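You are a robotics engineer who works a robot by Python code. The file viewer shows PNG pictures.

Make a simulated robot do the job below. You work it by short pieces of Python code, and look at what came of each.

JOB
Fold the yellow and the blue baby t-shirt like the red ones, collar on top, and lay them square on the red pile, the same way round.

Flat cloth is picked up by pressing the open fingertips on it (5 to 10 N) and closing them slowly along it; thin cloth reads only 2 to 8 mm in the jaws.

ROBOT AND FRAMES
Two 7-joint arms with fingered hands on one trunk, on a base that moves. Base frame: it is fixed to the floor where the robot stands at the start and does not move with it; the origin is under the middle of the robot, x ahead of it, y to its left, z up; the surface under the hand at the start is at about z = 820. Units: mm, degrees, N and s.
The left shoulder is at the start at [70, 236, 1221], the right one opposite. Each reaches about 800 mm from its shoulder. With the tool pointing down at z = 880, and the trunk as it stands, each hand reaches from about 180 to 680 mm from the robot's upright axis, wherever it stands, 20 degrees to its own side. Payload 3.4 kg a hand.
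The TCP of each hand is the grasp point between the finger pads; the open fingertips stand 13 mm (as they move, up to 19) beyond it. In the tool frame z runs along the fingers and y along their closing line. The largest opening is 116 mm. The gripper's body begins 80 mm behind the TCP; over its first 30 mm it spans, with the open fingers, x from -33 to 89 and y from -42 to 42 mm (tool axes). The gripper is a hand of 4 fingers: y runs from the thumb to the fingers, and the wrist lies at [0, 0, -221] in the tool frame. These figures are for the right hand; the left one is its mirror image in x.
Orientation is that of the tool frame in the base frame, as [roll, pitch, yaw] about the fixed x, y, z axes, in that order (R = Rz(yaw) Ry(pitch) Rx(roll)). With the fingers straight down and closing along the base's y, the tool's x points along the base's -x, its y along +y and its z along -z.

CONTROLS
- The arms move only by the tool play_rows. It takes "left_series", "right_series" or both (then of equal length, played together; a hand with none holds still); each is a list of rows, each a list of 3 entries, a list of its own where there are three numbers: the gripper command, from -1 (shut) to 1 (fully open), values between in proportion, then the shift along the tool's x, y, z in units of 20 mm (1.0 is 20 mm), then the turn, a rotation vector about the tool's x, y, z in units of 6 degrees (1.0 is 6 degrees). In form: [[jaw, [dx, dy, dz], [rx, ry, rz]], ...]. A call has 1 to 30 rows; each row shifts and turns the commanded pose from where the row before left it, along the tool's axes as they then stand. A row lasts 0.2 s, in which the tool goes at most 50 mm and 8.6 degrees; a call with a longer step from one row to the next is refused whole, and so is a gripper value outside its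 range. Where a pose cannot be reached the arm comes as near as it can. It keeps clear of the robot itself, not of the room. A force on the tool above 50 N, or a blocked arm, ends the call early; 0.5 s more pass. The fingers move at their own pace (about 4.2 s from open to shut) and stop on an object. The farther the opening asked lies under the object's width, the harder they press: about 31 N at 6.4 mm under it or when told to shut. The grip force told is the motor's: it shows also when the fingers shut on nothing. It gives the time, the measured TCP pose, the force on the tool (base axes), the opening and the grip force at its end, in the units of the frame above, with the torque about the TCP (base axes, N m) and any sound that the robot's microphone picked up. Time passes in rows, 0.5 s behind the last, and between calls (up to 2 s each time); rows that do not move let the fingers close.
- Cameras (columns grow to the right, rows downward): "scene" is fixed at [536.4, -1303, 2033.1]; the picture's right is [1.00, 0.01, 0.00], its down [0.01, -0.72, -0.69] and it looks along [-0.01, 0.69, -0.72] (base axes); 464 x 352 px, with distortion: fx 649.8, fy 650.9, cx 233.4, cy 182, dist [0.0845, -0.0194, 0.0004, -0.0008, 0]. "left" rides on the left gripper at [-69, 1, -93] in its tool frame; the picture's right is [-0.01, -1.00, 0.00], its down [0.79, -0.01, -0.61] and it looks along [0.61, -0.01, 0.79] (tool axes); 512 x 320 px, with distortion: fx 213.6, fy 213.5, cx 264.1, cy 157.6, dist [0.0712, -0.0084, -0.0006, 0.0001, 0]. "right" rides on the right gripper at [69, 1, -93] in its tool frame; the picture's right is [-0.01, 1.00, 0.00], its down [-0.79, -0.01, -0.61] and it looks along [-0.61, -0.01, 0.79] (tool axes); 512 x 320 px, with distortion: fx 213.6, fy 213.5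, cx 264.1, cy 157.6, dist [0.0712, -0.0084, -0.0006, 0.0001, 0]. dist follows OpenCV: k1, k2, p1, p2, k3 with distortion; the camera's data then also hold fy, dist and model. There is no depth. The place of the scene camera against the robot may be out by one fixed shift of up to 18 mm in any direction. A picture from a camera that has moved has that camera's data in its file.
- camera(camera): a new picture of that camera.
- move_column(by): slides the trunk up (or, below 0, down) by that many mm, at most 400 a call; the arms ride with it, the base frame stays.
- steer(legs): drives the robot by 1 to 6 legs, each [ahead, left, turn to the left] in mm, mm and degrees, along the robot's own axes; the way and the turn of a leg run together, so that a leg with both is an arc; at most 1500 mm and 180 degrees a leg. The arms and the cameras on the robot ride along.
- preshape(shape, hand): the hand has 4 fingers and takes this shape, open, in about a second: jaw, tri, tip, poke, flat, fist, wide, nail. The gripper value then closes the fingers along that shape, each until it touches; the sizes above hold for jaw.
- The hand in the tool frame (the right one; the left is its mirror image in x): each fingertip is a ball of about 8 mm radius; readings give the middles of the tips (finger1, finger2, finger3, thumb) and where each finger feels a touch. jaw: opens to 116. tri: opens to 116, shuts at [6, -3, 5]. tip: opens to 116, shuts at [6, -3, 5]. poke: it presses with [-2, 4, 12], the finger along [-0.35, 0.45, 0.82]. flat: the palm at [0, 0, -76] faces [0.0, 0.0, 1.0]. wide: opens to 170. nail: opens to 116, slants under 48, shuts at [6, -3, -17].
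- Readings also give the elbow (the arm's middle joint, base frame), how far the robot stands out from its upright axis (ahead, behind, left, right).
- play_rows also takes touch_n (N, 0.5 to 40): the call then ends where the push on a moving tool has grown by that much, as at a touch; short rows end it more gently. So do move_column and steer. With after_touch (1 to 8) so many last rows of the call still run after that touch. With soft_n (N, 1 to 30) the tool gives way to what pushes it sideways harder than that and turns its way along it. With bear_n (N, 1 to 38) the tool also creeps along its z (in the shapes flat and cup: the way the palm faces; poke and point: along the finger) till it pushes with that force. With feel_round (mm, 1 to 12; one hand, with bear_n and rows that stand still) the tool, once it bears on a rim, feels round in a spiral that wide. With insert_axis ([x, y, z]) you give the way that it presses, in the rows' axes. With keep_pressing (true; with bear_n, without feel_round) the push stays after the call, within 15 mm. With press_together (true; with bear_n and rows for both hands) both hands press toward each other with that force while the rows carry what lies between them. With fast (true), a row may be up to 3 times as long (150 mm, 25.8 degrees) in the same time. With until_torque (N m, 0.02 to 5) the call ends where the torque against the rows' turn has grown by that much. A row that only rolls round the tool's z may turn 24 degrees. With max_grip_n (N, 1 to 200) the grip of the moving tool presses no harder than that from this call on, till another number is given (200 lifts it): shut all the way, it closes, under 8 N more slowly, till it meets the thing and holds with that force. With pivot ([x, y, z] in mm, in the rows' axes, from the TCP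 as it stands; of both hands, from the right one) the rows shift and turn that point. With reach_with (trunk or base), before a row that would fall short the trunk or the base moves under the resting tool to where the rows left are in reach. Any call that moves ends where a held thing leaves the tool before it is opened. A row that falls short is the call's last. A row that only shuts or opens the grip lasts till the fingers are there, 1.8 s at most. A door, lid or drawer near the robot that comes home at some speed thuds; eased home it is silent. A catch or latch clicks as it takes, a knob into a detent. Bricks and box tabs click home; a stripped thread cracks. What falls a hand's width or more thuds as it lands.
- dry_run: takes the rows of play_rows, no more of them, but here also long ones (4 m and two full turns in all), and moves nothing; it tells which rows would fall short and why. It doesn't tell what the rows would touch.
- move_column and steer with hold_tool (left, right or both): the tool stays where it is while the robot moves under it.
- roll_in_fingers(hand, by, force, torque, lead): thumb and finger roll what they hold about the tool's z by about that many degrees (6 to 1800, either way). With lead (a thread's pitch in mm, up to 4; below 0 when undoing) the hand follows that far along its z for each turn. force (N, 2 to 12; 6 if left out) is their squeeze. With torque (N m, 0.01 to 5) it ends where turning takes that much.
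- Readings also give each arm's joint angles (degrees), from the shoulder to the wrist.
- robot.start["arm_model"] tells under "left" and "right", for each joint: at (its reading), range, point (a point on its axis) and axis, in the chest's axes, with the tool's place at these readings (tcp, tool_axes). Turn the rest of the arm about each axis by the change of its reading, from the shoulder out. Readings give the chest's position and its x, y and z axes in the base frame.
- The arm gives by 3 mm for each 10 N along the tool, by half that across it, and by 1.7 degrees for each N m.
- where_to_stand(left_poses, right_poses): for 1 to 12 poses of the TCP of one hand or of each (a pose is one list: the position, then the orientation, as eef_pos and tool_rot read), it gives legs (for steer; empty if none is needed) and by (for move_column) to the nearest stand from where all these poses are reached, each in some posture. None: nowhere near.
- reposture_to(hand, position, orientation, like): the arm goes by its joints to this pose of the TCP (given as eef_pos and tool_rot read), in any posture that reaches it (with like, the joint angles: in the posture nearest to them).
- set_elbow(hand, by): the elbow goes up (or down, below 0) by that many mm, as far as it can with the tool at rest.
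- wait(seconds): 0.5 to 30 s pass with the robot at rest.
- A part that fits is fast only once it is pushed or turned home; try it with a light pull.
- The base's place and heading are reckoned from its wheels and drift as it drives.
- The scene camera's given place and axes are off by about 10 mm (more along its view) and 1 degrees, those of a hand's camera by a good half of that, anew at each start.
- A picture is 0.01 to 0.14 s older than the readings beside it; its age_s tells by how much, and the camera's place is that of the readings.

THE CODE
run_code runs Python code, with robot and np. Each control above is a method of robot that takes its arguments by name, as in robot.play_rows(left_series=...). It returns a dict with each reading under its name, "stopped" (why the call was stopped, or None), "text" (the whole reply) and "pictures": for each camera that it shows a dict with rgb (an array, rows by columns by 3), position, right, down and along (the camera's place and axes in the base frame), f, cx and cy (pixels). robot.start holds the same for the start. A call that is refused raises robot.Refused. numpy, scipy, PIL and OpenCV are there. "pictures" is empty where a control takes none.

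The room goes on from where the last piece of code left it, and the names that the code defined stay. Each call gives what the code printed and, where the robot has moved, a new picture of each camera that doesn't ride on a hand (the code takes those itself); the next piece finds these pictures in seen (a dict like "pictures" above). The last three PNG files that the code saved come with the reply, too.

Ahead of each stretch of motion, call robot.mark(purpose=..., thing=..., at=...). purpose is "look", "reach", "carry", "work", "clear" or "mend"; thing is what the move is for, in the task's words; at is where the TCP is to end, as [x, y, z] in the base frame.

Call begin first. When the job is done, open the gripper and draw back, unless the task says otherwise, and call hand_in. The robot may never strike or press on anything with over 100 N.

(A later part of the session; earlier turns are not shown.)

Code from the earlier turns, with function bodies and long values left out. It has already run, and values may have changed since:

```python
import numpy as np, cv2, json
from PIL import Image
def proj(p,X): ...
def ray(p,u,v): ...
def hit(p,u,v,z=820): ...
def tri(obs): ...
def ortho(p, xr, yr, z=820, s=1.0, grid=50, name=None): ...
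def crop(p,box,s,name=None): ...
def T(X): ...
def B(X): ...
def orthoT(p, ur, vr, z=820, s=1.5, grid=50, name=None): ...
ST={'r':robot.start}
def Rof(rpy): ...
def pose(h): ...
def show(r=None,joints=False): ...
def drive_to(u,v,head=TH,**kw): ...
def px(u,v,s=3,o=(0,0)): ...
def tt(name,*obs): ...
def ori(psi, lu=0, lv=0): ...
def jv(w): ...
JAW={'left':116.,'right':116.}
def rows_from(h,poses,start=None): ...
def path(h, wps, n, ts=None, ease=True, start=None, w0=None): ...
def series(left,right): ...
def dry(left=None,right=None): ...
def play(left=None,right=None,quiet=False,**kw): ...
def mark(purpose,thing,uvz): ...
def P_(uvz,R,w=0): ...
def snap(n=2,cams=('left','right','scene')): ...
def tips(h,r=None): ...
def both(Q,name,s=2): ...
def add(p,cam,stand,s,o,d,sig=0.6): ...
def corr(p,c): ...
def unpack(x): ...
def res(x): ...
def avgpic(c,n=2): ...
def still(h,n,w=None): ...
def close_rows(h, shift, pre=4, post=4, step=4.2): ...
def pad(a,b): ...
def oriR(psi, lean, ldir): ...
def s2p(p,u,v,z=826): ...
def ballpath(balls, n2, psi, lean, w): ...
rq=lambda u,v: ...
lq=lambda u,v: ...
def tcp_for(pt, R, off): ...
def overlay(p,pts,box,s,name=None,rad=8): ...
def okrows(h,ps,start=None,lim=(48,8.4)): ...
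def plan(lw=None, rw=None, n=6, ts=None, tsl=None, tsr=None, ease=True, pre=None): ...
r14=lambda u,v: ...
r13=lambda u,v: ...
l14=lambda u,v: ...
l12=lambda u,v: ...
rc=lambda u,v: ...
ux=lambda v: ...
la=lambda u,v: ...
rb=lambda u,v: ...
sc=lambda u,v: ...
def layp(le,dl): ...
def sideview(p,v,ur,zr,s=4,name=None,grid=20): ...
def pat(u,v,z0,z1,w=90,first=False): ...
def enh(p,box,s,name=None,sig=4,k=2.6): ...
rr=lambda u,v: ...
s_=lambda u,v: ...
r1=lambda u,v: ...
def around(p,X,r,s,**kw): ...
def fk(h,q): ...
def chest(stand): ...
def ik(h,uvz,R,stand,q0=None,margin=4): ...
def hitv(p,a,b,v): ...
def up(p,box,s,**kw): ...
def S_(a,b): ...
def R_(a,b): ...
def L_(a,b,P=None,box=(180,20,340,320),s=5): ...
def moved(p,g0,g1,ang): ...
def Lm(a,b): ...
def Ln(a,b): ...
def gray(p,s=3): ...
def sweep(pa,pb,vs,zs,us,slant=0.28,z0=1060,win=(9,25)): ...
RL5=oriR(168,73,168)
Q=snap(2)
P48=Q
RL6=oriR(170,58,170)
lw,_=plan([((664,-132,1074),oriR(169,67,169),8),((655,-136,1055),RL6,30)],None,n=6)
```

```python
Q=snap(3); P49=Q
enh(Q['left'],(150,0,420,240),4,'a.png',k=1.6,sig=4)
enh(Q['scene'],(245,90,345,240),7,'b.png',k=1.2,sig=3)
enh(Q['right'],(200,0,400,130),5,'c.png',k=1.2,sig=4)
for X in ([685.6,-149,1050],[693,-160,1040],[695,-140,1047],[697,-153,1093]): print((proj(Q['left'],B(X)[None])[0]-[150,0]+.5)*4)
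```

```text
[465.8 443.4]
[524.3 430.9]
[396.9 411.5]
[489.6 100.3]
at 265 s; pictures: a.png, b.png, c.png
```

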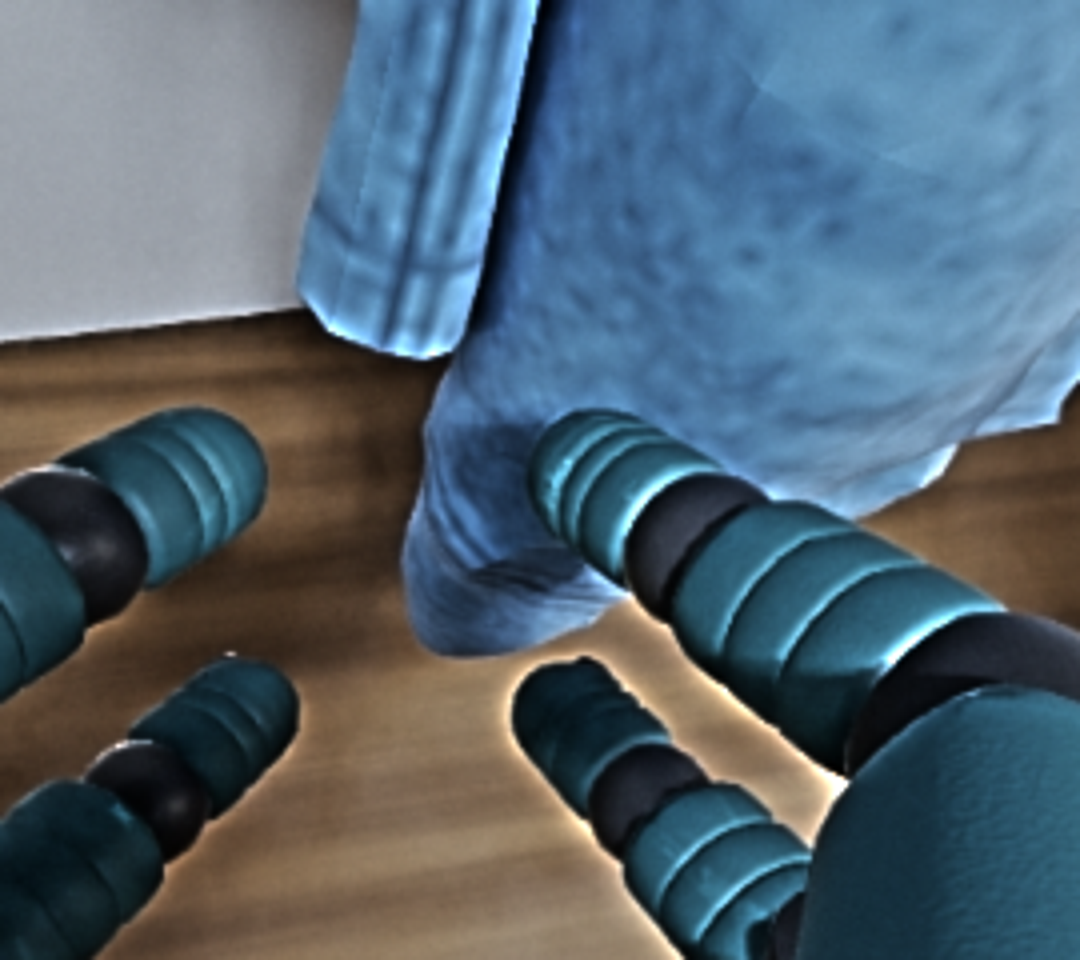

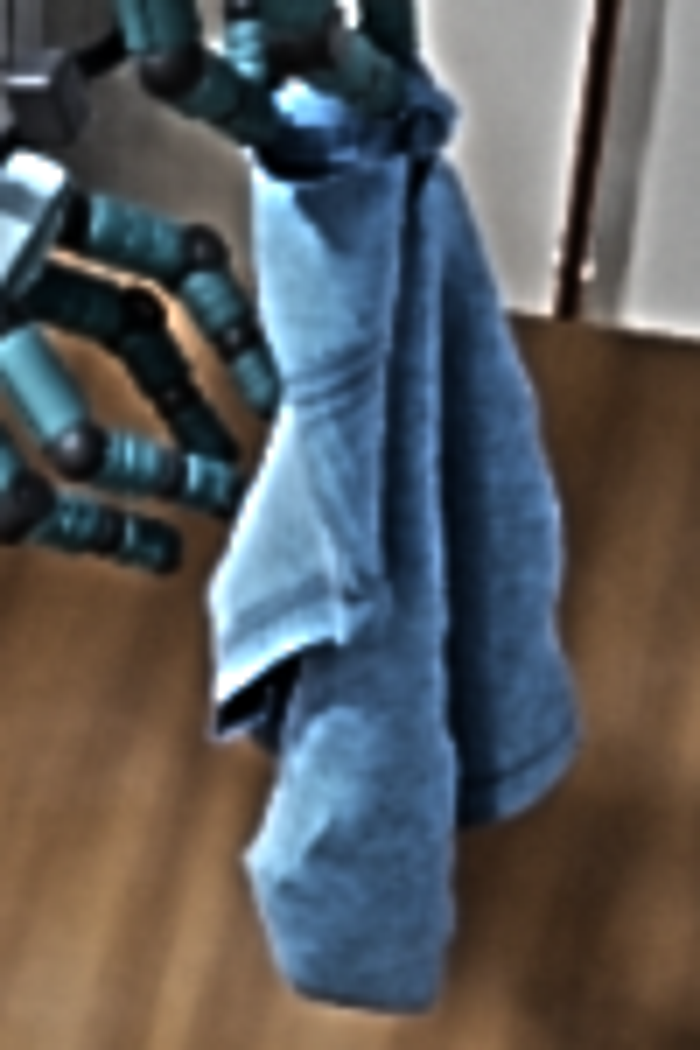

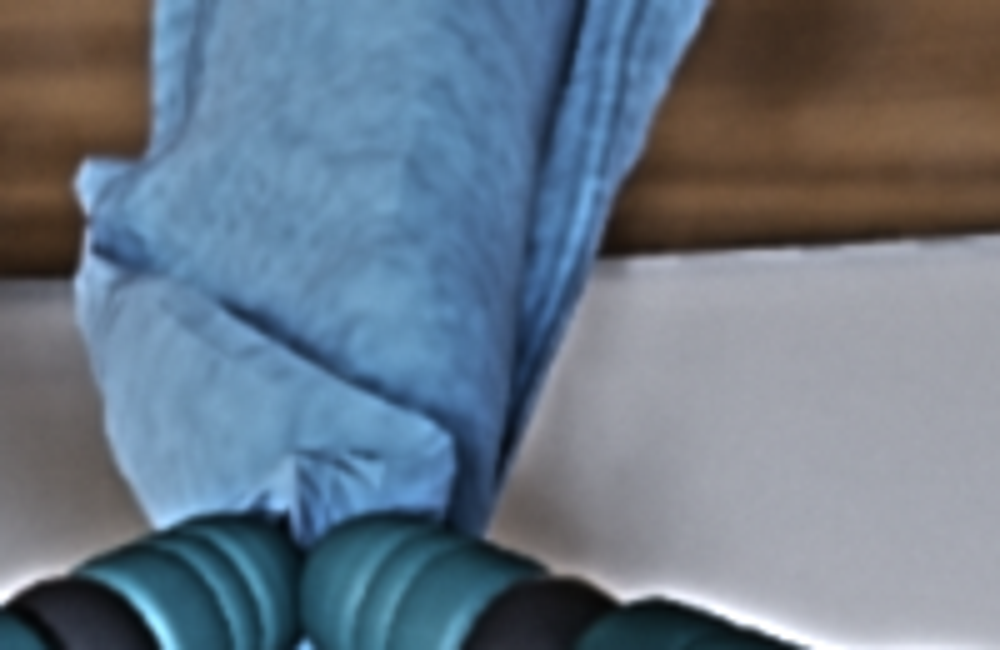

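```python
G=np.array([689.6,-200.1,1265.3]); r0=np.linalg.norm(np.array([685.6,-149,1050.5])-G); print(r0)
p=Q['left']; o=T(p['position']); print(o)
for a,b in ((388,355),(420,360),(455,348),(328,333),(298,295)):
    d=T(ray(p,*px(a,b,4,(150,0)))); d/=np.linalg.norm(d); ts=np.arange(80,200,.5); X=o+ts[:,None]*d
    print((a,b),X[np.abs(np.linalg.norm(X-G,axis=1)-r0).argmin()])
tt('corner l',(P48['left'],px(353,615,4,(150,0))),(Q['left'],px(298,295,4,(150,0))))
tt('corner l2',(P48['left'],px(383,650,4,(150,0))),(Q['left'],px(328,333,4,(150,0))))
vs=np.arange(-135,-230,-1.); zs=np.arange(1140,1020,-1.); us=np.arange(665,745,1.)
D,Cc=sweep(P48['left'],Q['left'],vs,zs,us,slant=0,win=(11,21))
print('v   ',vs[::5][:17])
for z in (1110,1095,1080,1065,1050):
    i=int(1140-z); print(z,np.round(D[i,::5][:17])); print('    ',np.round(Cc[i,::5][:17]*10))
```

```text
220.83081759573318
[ 614.5 -135.2 1156.4]
(388, 355) [ 700.5 -139.9 1053.1]
(420, 360) [ 700.  -144.6 1051.7]
(455, 348) [ 702.3 -150.3 1050.4]
(328, 333) [ 703.6 -131.8 1055.7]
(298, 295) [ 709.6 -128.4 1057.3]
corner l [ 708.7 -128.  1057.9] [0.4 0.4]
corner l2 [ 697.4 -131.6 1062.2] [0.5 0.5]
v    [-135. -140. -145. -150. -155. -160. -165. -170. -175. -180. -185. -190. -195. -200. -205. -210. -215.]
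1110 [699. 698. 696. 676. 677. 716. 691. 682. 677. 678. 678. 676. 675. 670. 672. 693. 674.]
     [5. 4. 2. 2. 3. 1. 3. 5. 6. 5. 5. 4. 4. 5. 4. 4. 2.]
1095 [728. 722. 722. 677. 677. 712. 712. 708. 679. 665. 665. 728. 676. 676. 672. 721. 723.]
     [2. 3. 4. 3. 5. 3. 3. 3. 2. 4. 2. 2. 1. 1. 4. 4. 3.]
1080 [672. 700. 733. 730. 716. 715. 713. 719. 692. 715. 698. 700. 702. 692. 672. 697. 701.]
     [1. 2. 3. 2. 4. 3. 3. 1. 2. 2. 2. 1. 3. 3. 2. 3. 4.]
1065 [701. 702. 702. 702. 719. 722. 715. 690. 672. 717. 738. 744. 668. 737. 739. 680. 719.]
     [3. 5. 5. 4. 3. 4. 6. 2. 3. 3. 3. 4. 3. 4. 4. 3. 3.]
1050 [695. 668. 683. 705. 729. 728. 728. 723. 665. 666. 666. 670. 728. 675. 739. 719. 706.]
     [4. 3. 2. 3. 5. 7. 6. 4. 3. 3. 4. 4. 3. 3. 4. 4. 4.]
at 265 s; pictures: none, as the robot has not moved
```

```python
off=np.array([14,-2.5,13.3])
c1=np.array([716,-140,1067.])-off; c2=np.array([728,-134,1067.])-off
mark('mend','blue baby t-shirt',c2)
lw,_=plan([((c1+[-22,1,0]),RL6,32),(c1,RL6,32)],None,n=3,ease=False)
for s,w in ((.25,24),(.5,17),(.75,0),(.9,0),(1,0),(1,0),(1,0),(1,0)): lw.append(P_(c1+(c2-c1)*s,RL6,w))
play(lw,None); print(T(tips('left')))
Q=snap(2); P50=Q
enh(Q['left'],(150,0,420,240),4,'a.png',k=1.2,sig=4)
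enh(Q['right'],(200,0,400,130),5,'c.png',k=1.2,sig=4)
```

```text
t 267.7 stopped None
left uvz [ 714.1 -131.7 1053.1] rpy [-179.6   58.1  170.5] F [-0.4  0.1 -1. ] w 0.0 g 31.1 elbow [ 498.5  189.8 1266. ] 
right uvz [ 689.5 -200.  1265.3] rpy [-178.    22.2  177.7] F [ 0.6 -0.1 -0.3] w 15.1 g 30.8 elbow [ 462.3 -434.3 1358. ] 
left joints allow a turn about the tool's z of: [160.0, -180.0]
[[ 730.2 -128.2 1065.9]
 [ 709.8 -126.3 1034. ]
 [ 708.5 -135.2 1033.8]
 [ 726.5 -136.4 1067.3]]
at 271 s; pictures: scene, a.png, c.png
```

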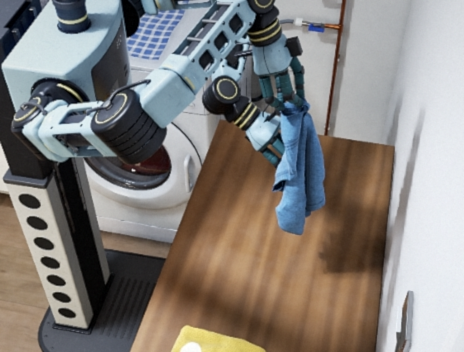

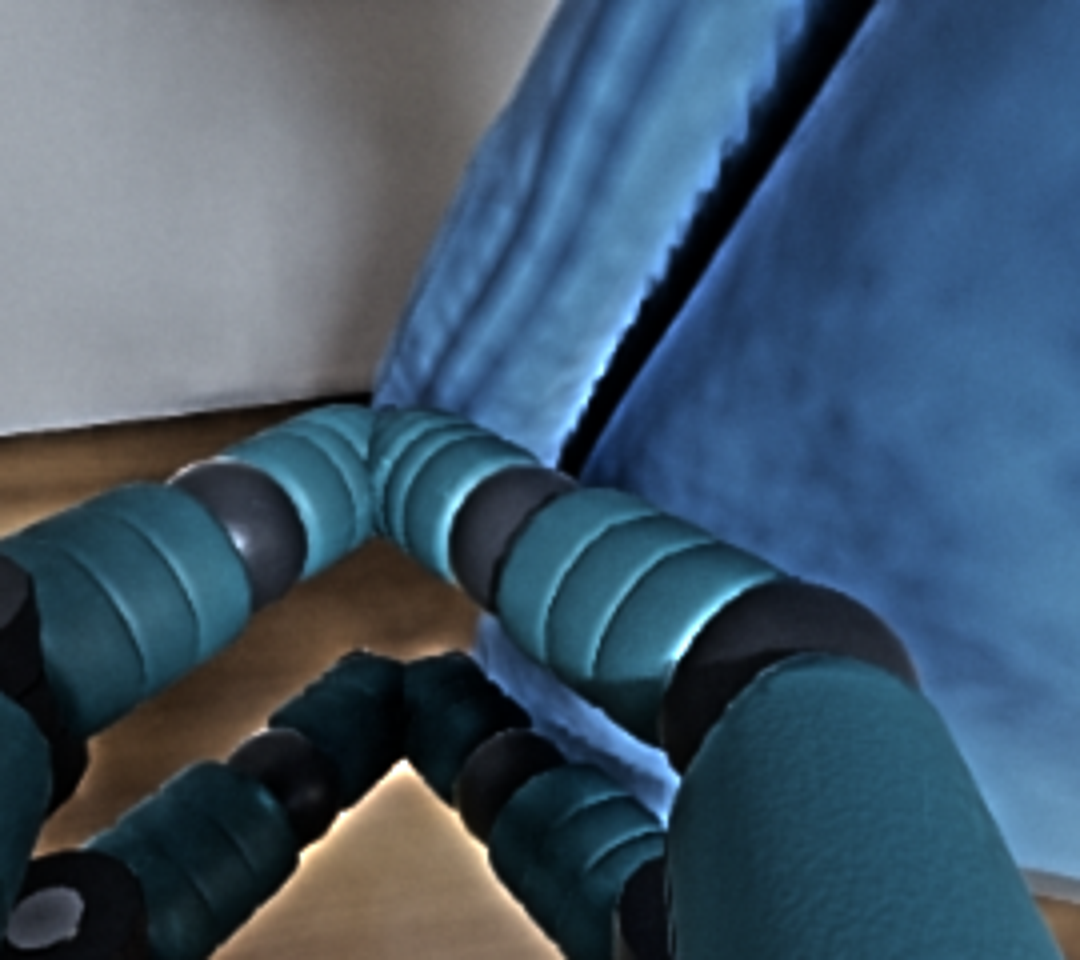

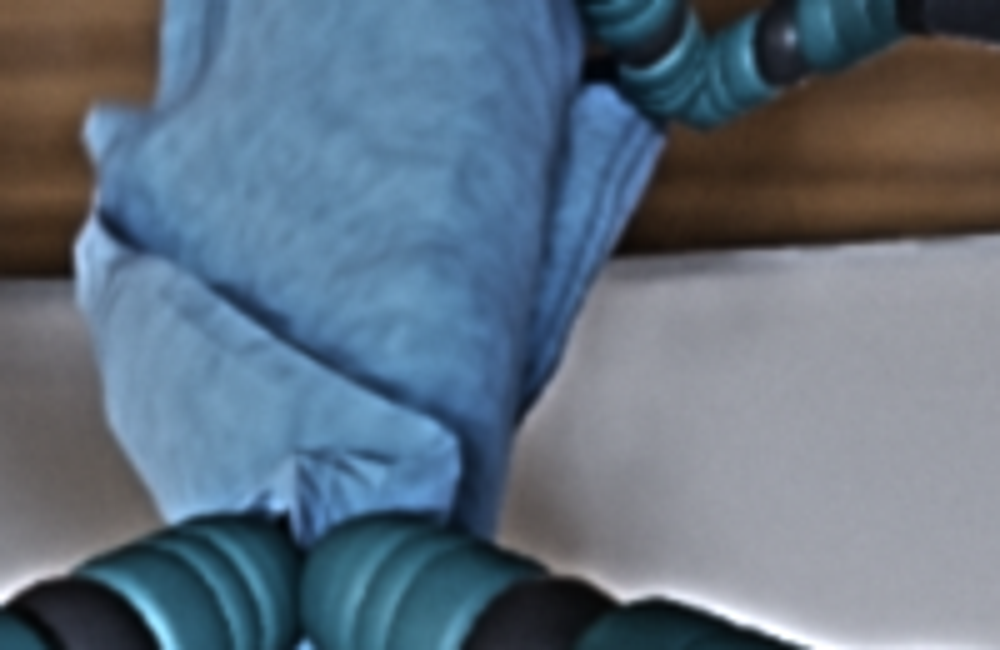

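```python
JAW['left']=0
lw=[((640,-70,1060),oriR(185,45,160),10),((545,40,1030),oriR(225,18,130),30),((530,55,1000),oriR(250,8,90),36)]
rw=[((680,-197,1263),oriR(177,21,172),0),((590,-160,1240),oriR(177,14,172),0),((535,-140,1207),oriR(177,10,172),0)]
l1,r1=plan(lw,rw,n=14,tsl=[.3,.7,1],tsr=[.25,.65,1])
_,r2=plan(None,[((560,-148,1188),oriR(177,10,172),0),((765,-213,1035),oriR(185,14,172),0)],n=12,pre=(None,r1))
r2=r2; l2=l1+[l1[-1]]*(len(r2)-len(l1)); print(len(l1),len(r2))
dry(l2,r2)
```

```text
21 33
left_series 33 max step 27.99857214466583 8.244184969599125
right_series 33 max step 32.204188613968725 1.0942771507693279
Traceback (most recent call last):
  File "code112", line 7, in <module>
    dry(l2,r2)
    ~~~^^^^^^^
  File "code7", line 37, in dry
    r=robot.dry_run(**a); print(r['text']); return r
Refused: the rows must be a list of 1 to 30 entries
at 271 s; pictures: none, as the robot has not moved
```

```python
rw2=rw+[((560,-148,1188),oriR(177,10,172),0),((765,-213,1035),oriR(185,14,172),0)]
l2,r2=plan(lw,rw2,n=24,tsl=[.2,.58,1],tsr=[.14,.38,.55,.64,1],ease=False); print(len(l2))
print([int(np.linalg.norm((T(a[0])-T(b[0])-[35,55,0])[:2])) for a,b in zip(l2,r2)])
r=dry(l2,r2)
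if 'every row' in r['text']:
    mark('mend','blue baby t-shirt',(765,-213,1035))
    play(l2,r2)
    Q=snap(2); P51=Q; both(Q,'a.png'); enh(Q['scene'],(200,100,380,290),6,'b.png',k=1.2,sig=3)
```

```text
24
[37, 55, 71, 84, 91, 93, 96, 99, 105, 111, 114, 118, 122, 130, 142, 155, 170, 188, 208, 230, 255, 282, 312, 343]
left_series 24 max step 21.600840428890148 5.782605939252829
right_series 24 max step 41.4709088965905 1.2152777777777832
every row is in reach
left fingertips at the last pose, as now bent (base frame): [[535.0, -43.0, 992.0], [515.0, -75.0, 997.0], [523.0, -80.0, 997.0], [543.0, -48.0, 994.0]]
right fingertips at the last pose, as now bent (base frame): [[682.0, -369.0, 1031.0], [720.0, -370.0, 1039.0], [718.0, -386.0, 1039.0], [682.0, -383.0, 1030.0]]
t 278.9 stopped None
left uvz [ 530.1   56.8 1000.2] rpy [-177.4   -7.5 -110.5] F [ 0.9 -0.2  1.1] w 35.5 g 0.1 elbow [ 393.7  360.  1240. ] 
right uvz [ 764.9 -212.5 1035.1] rpy [-176.9   13.5 -174.6] F [0.9 0.  0. ] w 15.1 g 31.4 elbow [ 494.1 -415.9 1307. ] 
left joints allow a turn about the tool's z of: [220.0, -120.0]
right joints allow a turn about the tool's z of: [40.0, -310.0]
at 279 s; pictures: scene, a.png, b.png
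```

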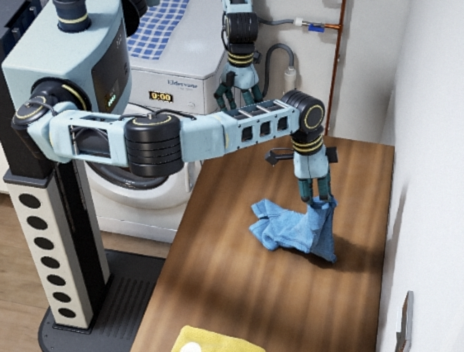

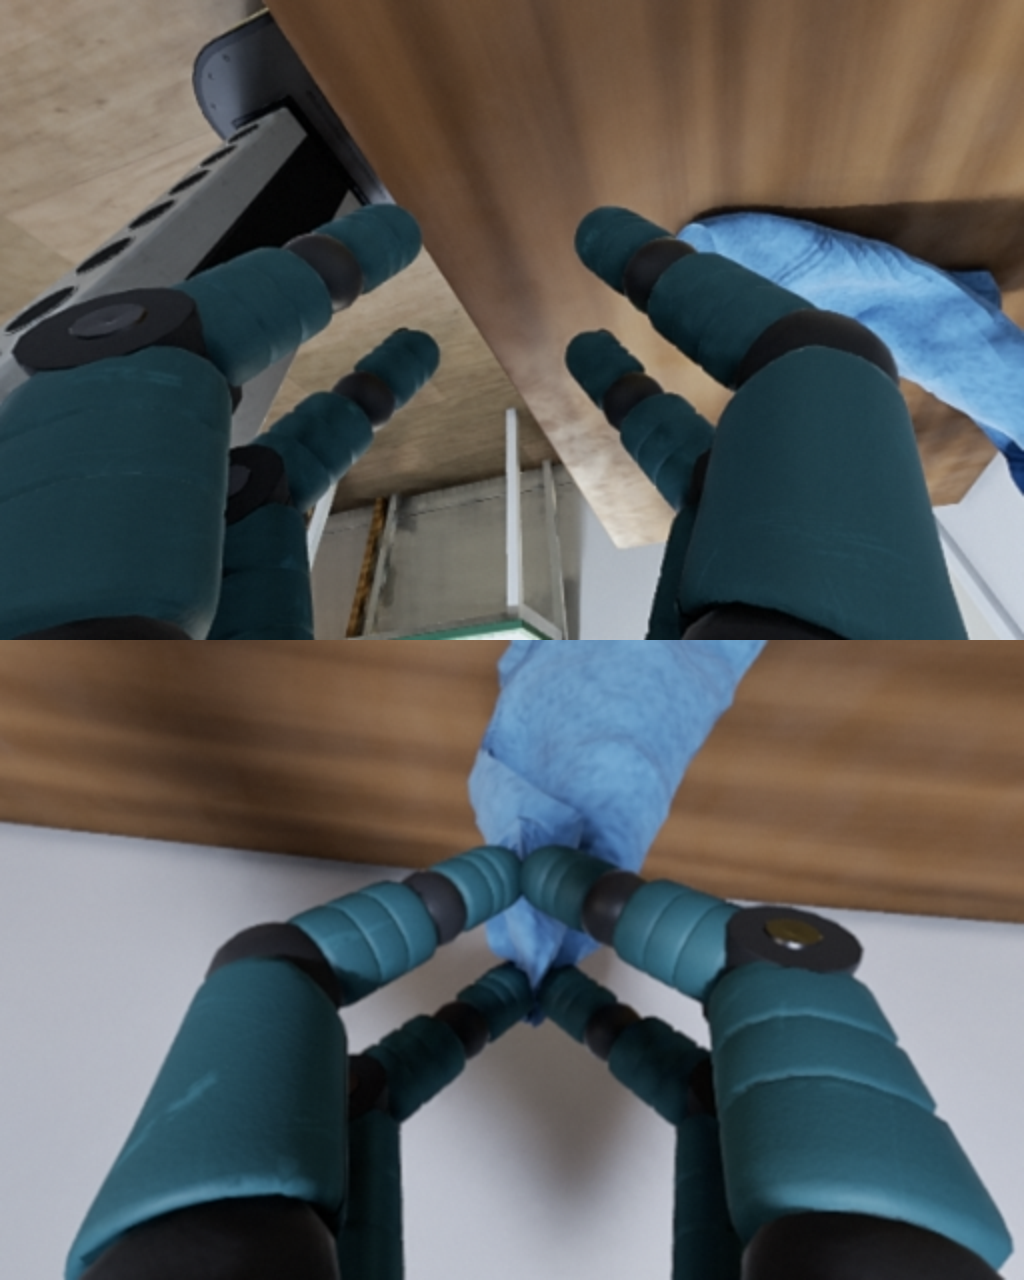

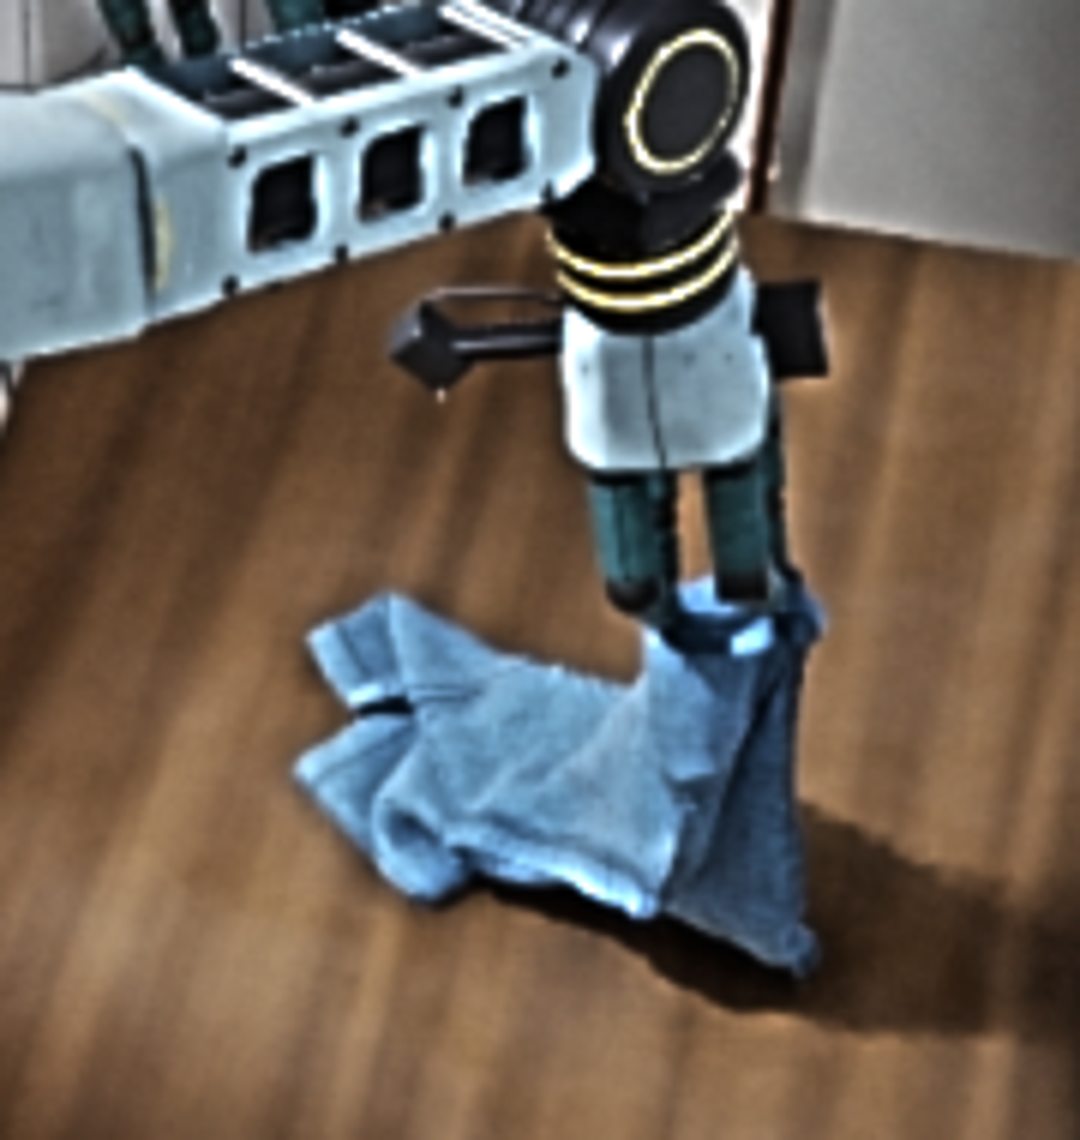

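```python
Q=snap(4); P51=Q
enh(Q['scene'],(240,185,345,270),11,'b.png',k=1.4,sig=2.5)
enh(Q['left'],(320,80,512,260),5,'a.png',k=1.4,sig=3)
orthoT(Q['scene'],(500,850),(-300,50),z=830,s=2.6,name='c.png');
```

```text
at 279 s; pictures: b.png, a.png, c.png
```

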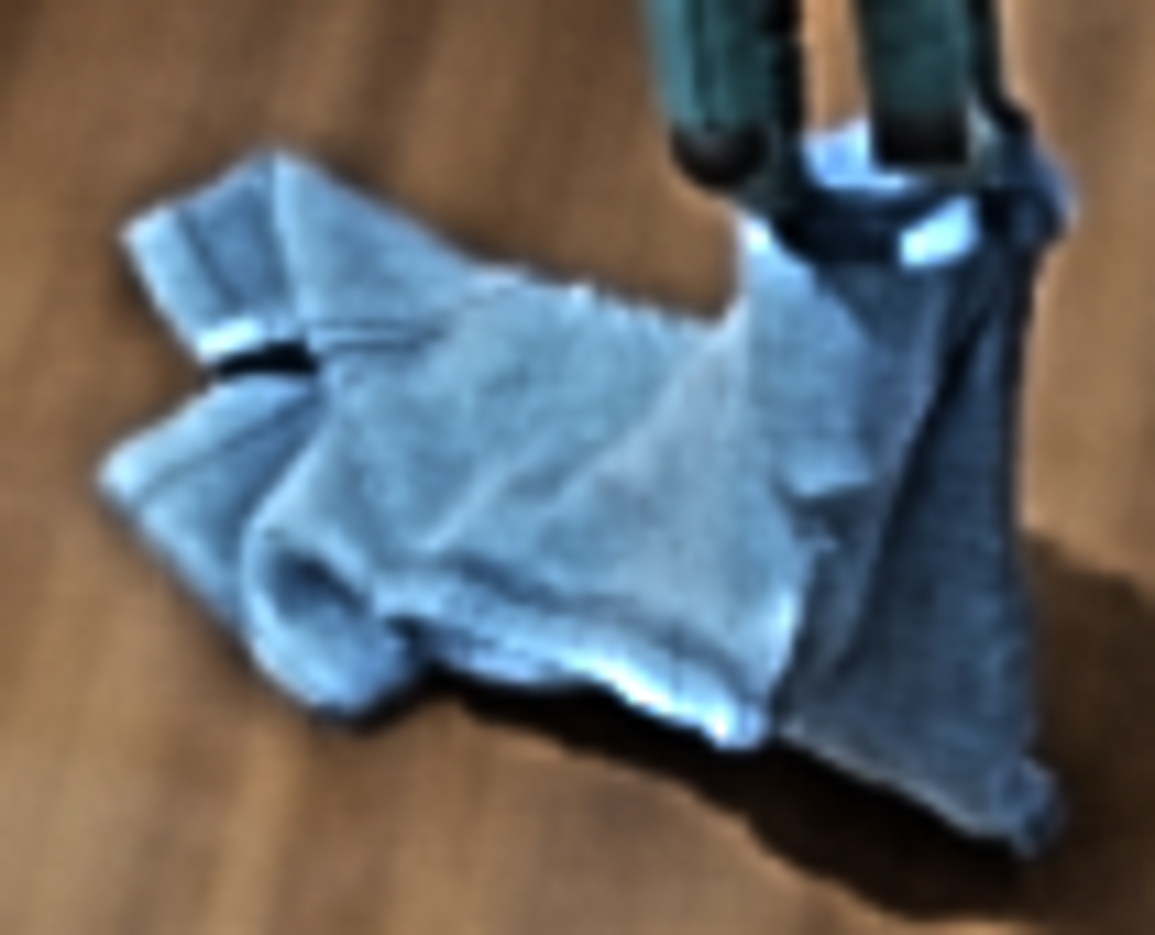

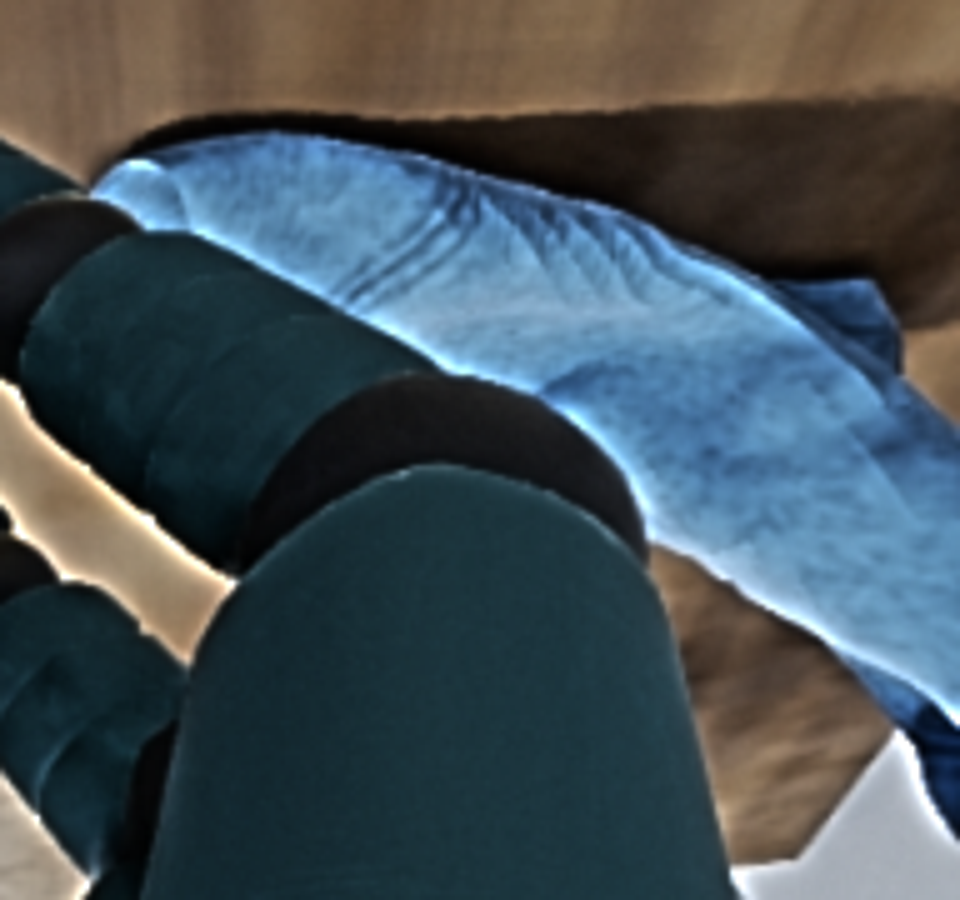

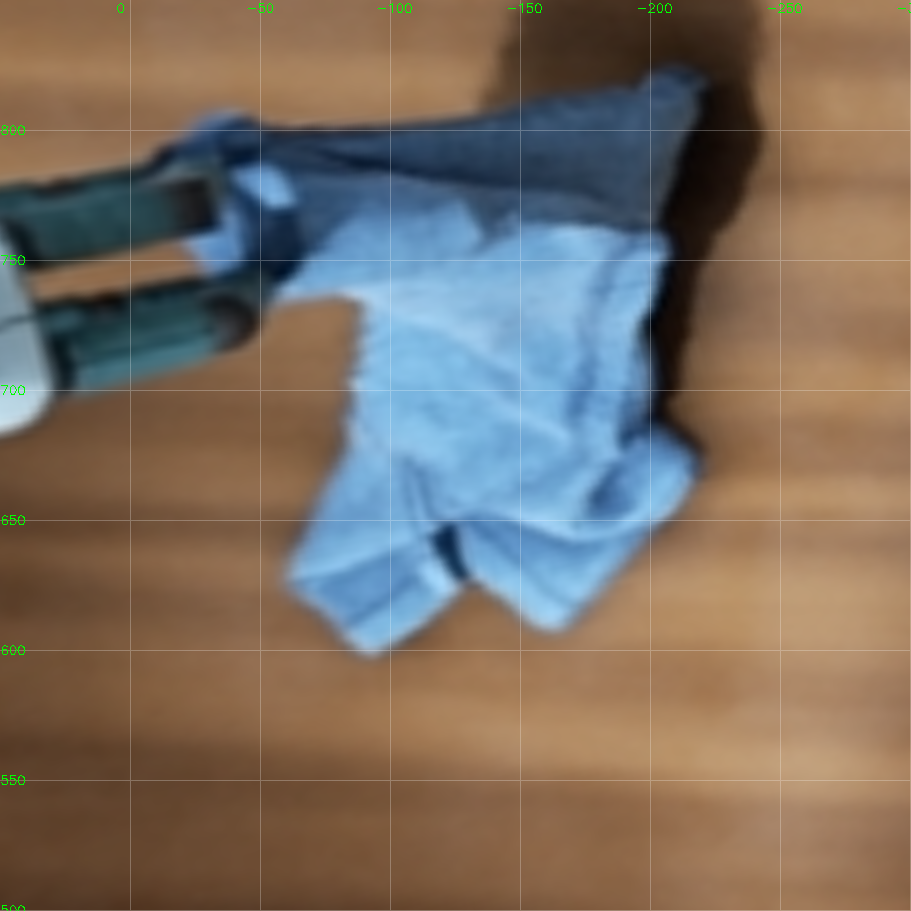

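```python
mark('reach','blue baby t-shirt',(585,-112,905))
lw,_=plan([((585,-112,905),oriR(295,6,190),40)],None,n=8)
play(lw,None)
Q=snap(3); P52=Q; enh(Q['left'],(100,0,512,260),3,'a.png',k=1.4,sig=4)
```

```text
t 281.5 stopped None
left uvz [ 585.3 -113.2  905.7] rpy [-174.2   -1.5  -64.6] F [0.6 0.  0.3] w 39.3 g 0.1 elbow [ 503.5  172.4 1204. ] 
right uvz [ 765.  -213.3 1035. ] rpy [-176.9   13.6 -174.6] F [ 0.6  0.2 -0.1] w 15.1 g 30.9 elbow [ 493.6 -413.9 1311. ] 
left joints allow a turn about the tool's z of: [280.0, -60.0]
at 282 s; pictures: scene, a.png
```

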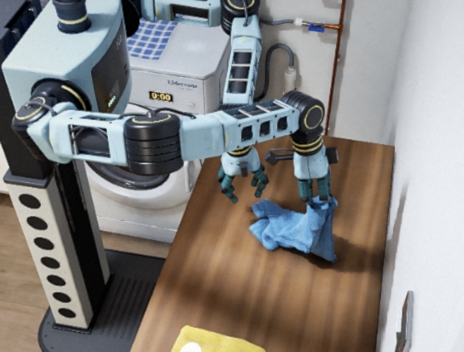

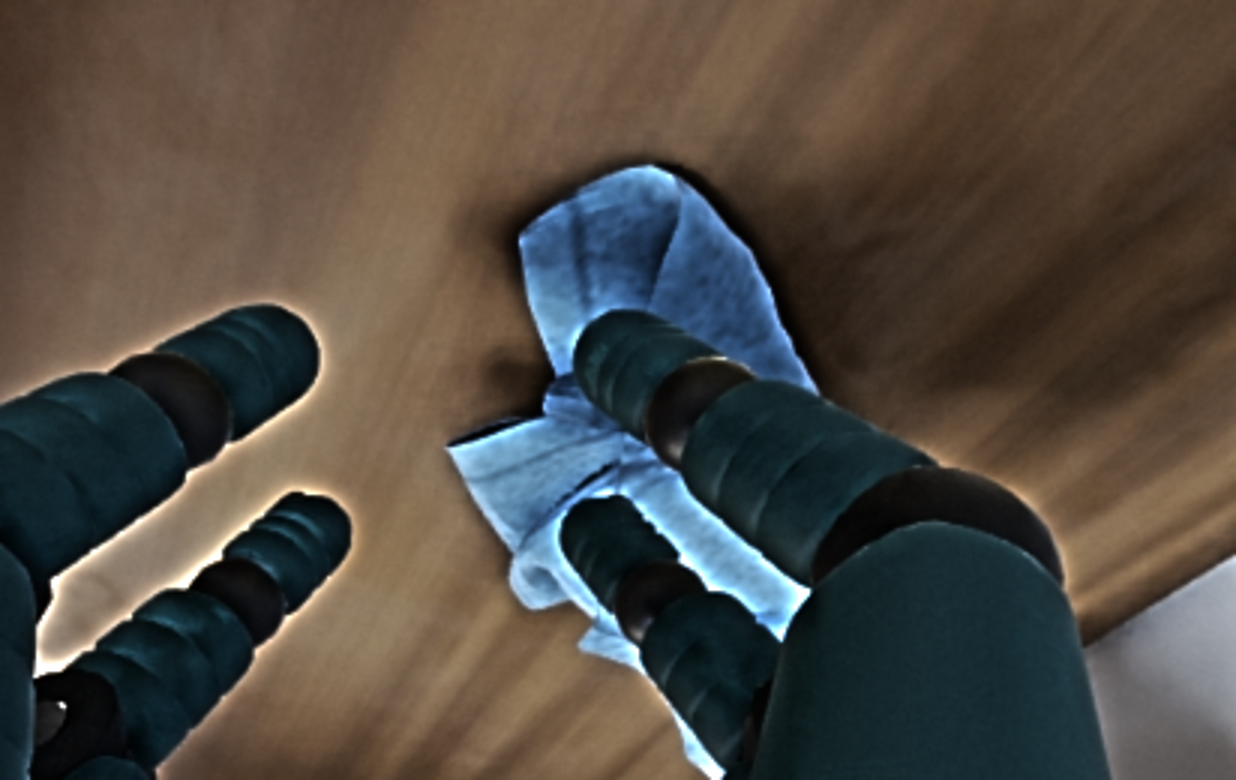

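```python
Q=snap(6); P52=Q
enh(Q['left'],(240,45,385,205),7,'a.png',k=1.0,sig=4)
enh(Q['scene'],(242,192,292,242),20,'b.png',k=1.0,sig=2.5)
def L_(a,b): return (Q['left'],px(a,b,3,(100,0)))
def S_(a,b): return (P51['scene'],px(a,b,11,(240,185)))
tt('cuff c1',L_(518,238),S_(122,235)); tt('elbow',L_(660,167),S_(275,150)); tt('cuff c2',L_(556,377),S_(200,360)); tt('H2',L_(447,447),S_(98,478)); tt('fold end',L_(650,305),S_(300,320))
```

```text
cuff c1 [598.3 -92.1 828.6] [0.4 0.4]
elbow [624.8 -62.2 829.9] [2.8 2.8]
cuff c2 [ 624.8 -123.5  828.6] [2.5 2.5]
H2 [ 607.8 -160.1  824.9] [0.9 0.9]
fold end [643.1 -96.9 818. ] [3. 3.]
at 282 s; pictures: a.png, b.png
```

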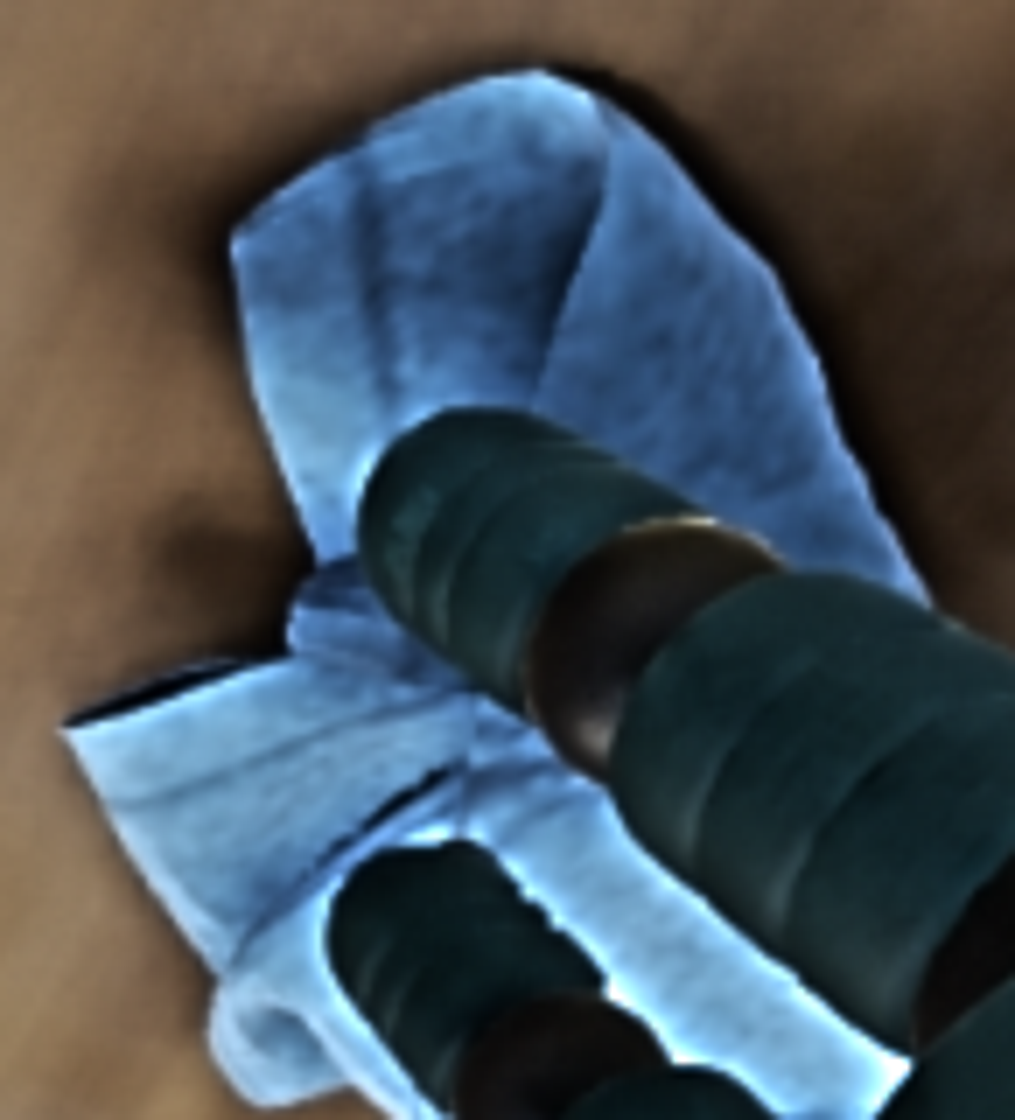

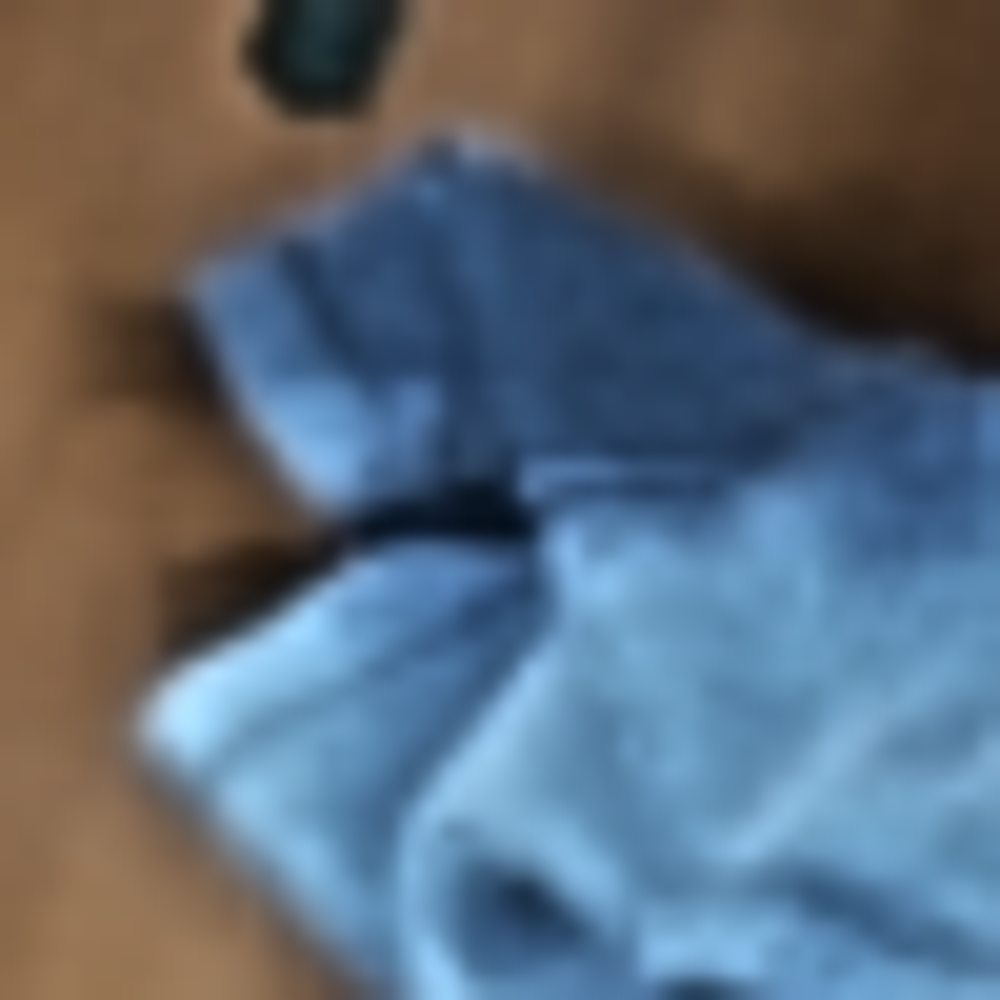

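```python
mark('reach','blue baby t-shirt',(601,-106,856))
RLs=ori(228)
lw,_=plan([((601,-106,856),RLs,23)],None,n=8)
play(lw,None); tp=T(tips('left')); print(tp)
Q=snap(3); P53=Q; enh(Q['left'],(130,0,400,240),4,'a.png',k=1.0,sig=4)
im=orthoT(Q['left'],(560,680),(-170,-40),z=828,s=6,grid=20)
for t in tp: cv2.circle(im,(int((-40-t[1])*6),int((680-t[0])*6)),48,(255,0,0),1)
Image.fromarray(im).save('b.png')
```

```text
t 284.2 stopped None
left uvz [ 601.6 -106.2  855.7] rpy [-179.8    0.  -132.4] F [0.4 0.1 0.7] w 22.9 g 0.0 elbow [ 501.8  165.9 1181. ] 
right uvz [ 765.1 -213.3 1034.9] rpy [-176.9   13.6 -174.6] F [0.5 0.1 0. ] w 15.1 g 30.4 elbow [ 492.7 -414.2 1311. ] 
left joints allow a turn about the tool's z of: [200.0, -140.0]
[[ 600.4  -79.6  849.9]
 [ 574.8 -106.1  850.8]
 [ 604.1 -134.2  851. ]
 [ 628.1 -105.5  850.5]]
at 284 s; pictures: scene, a.png, b.png
```

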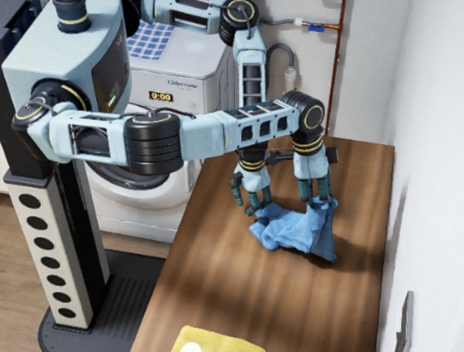

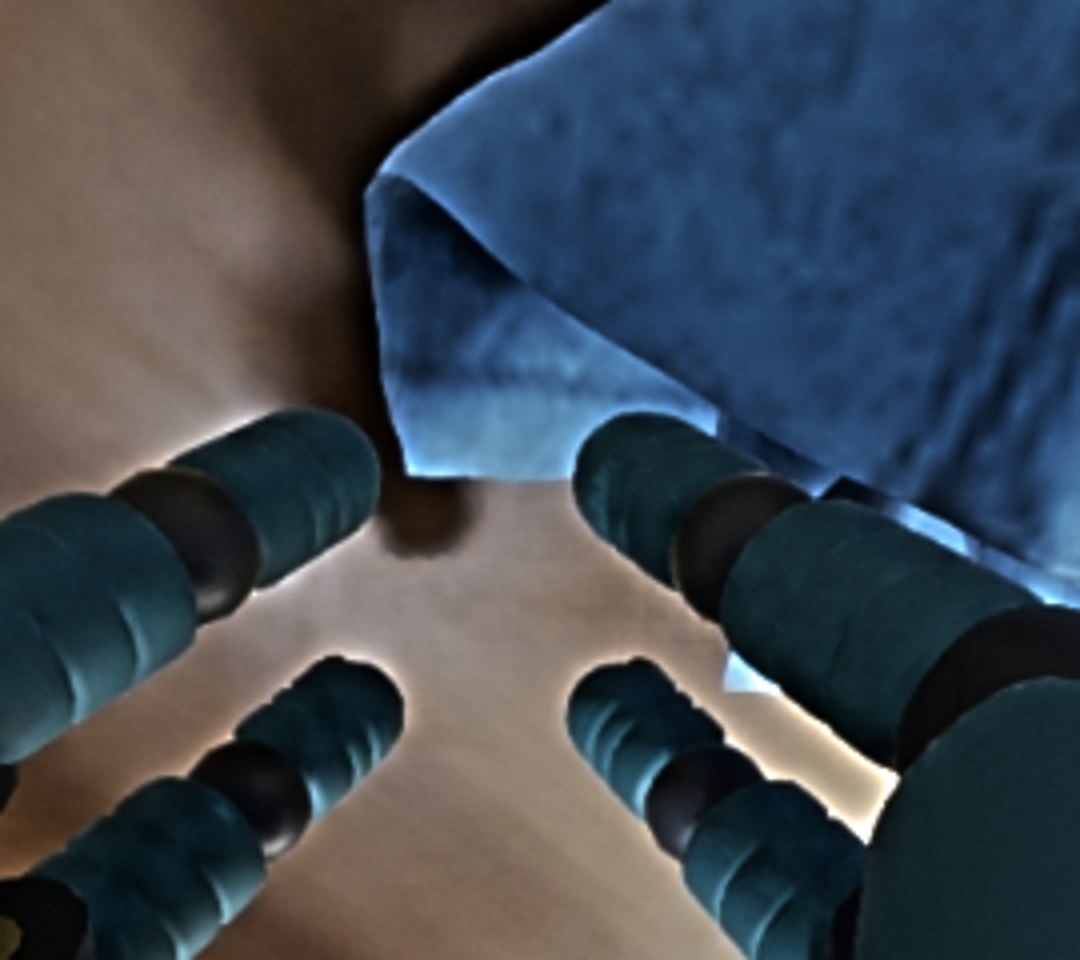

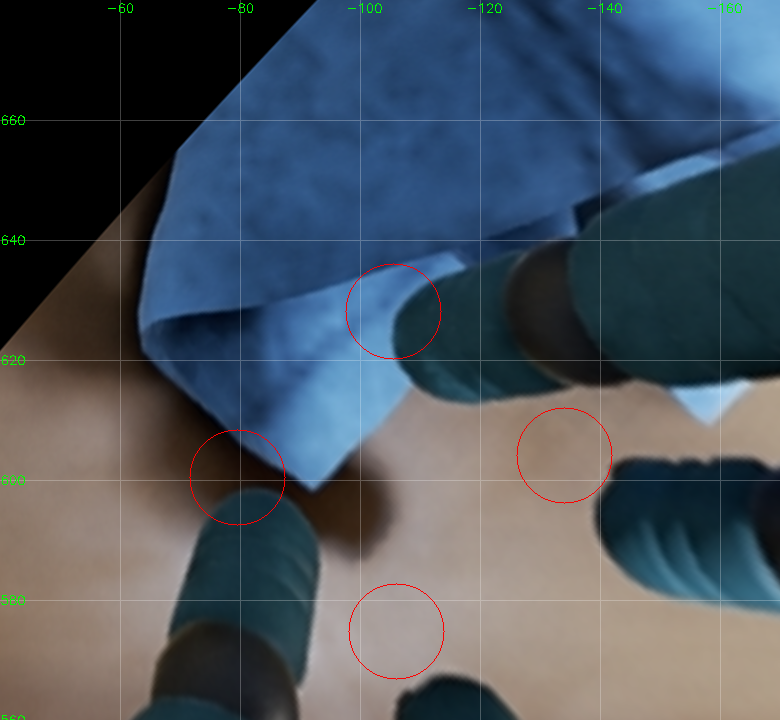

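```python
mark('reach','blue baby t-shirt',(602,-107,833))
lw,_=plan([((600,-105.8,838),RLs,23)],None,n=3)
play(lw,None,quiet=True)
play(close_rows('left',np.array([0.743,-0.669])*0.3,pre=5),None,bear_n=7); print(T(tips('left')))
Q=snap(1,('left',)); enh(Q['left'],(130,0,400,240),4,'a.png',k=1.0,sig=4)
```

```text
left joints allow a turn about the tool's z of: [200.0, -140.0]
t 290.2 stopped None
left uvz [ 601.7 -107.6  834.7] rpy [-179.9    0.2 -131.8] F [0.4 1.  7.3] w 0.0 g 30.9 elbow [ 500.4  158.4 1169. ] 
right uvz [ 764.7 -213.1 1035.2] rpy [-176.9   13.6 -174.6] F [0.7 0.1 0.2] w 15.1 g 31.2 elbow [ 493.6 -413.9 1311. ] 
left joints allow a turn about the tool's z of: [200.0, -140.0]
[[ 609.1  -89.8  830. ]
 [ 586.  -118.2  829.8]
 [ 593.3 -125.   830. ]
 [ 620.9  -99.5  830.6]]
at 290 s; pictures: scene, a.png
```

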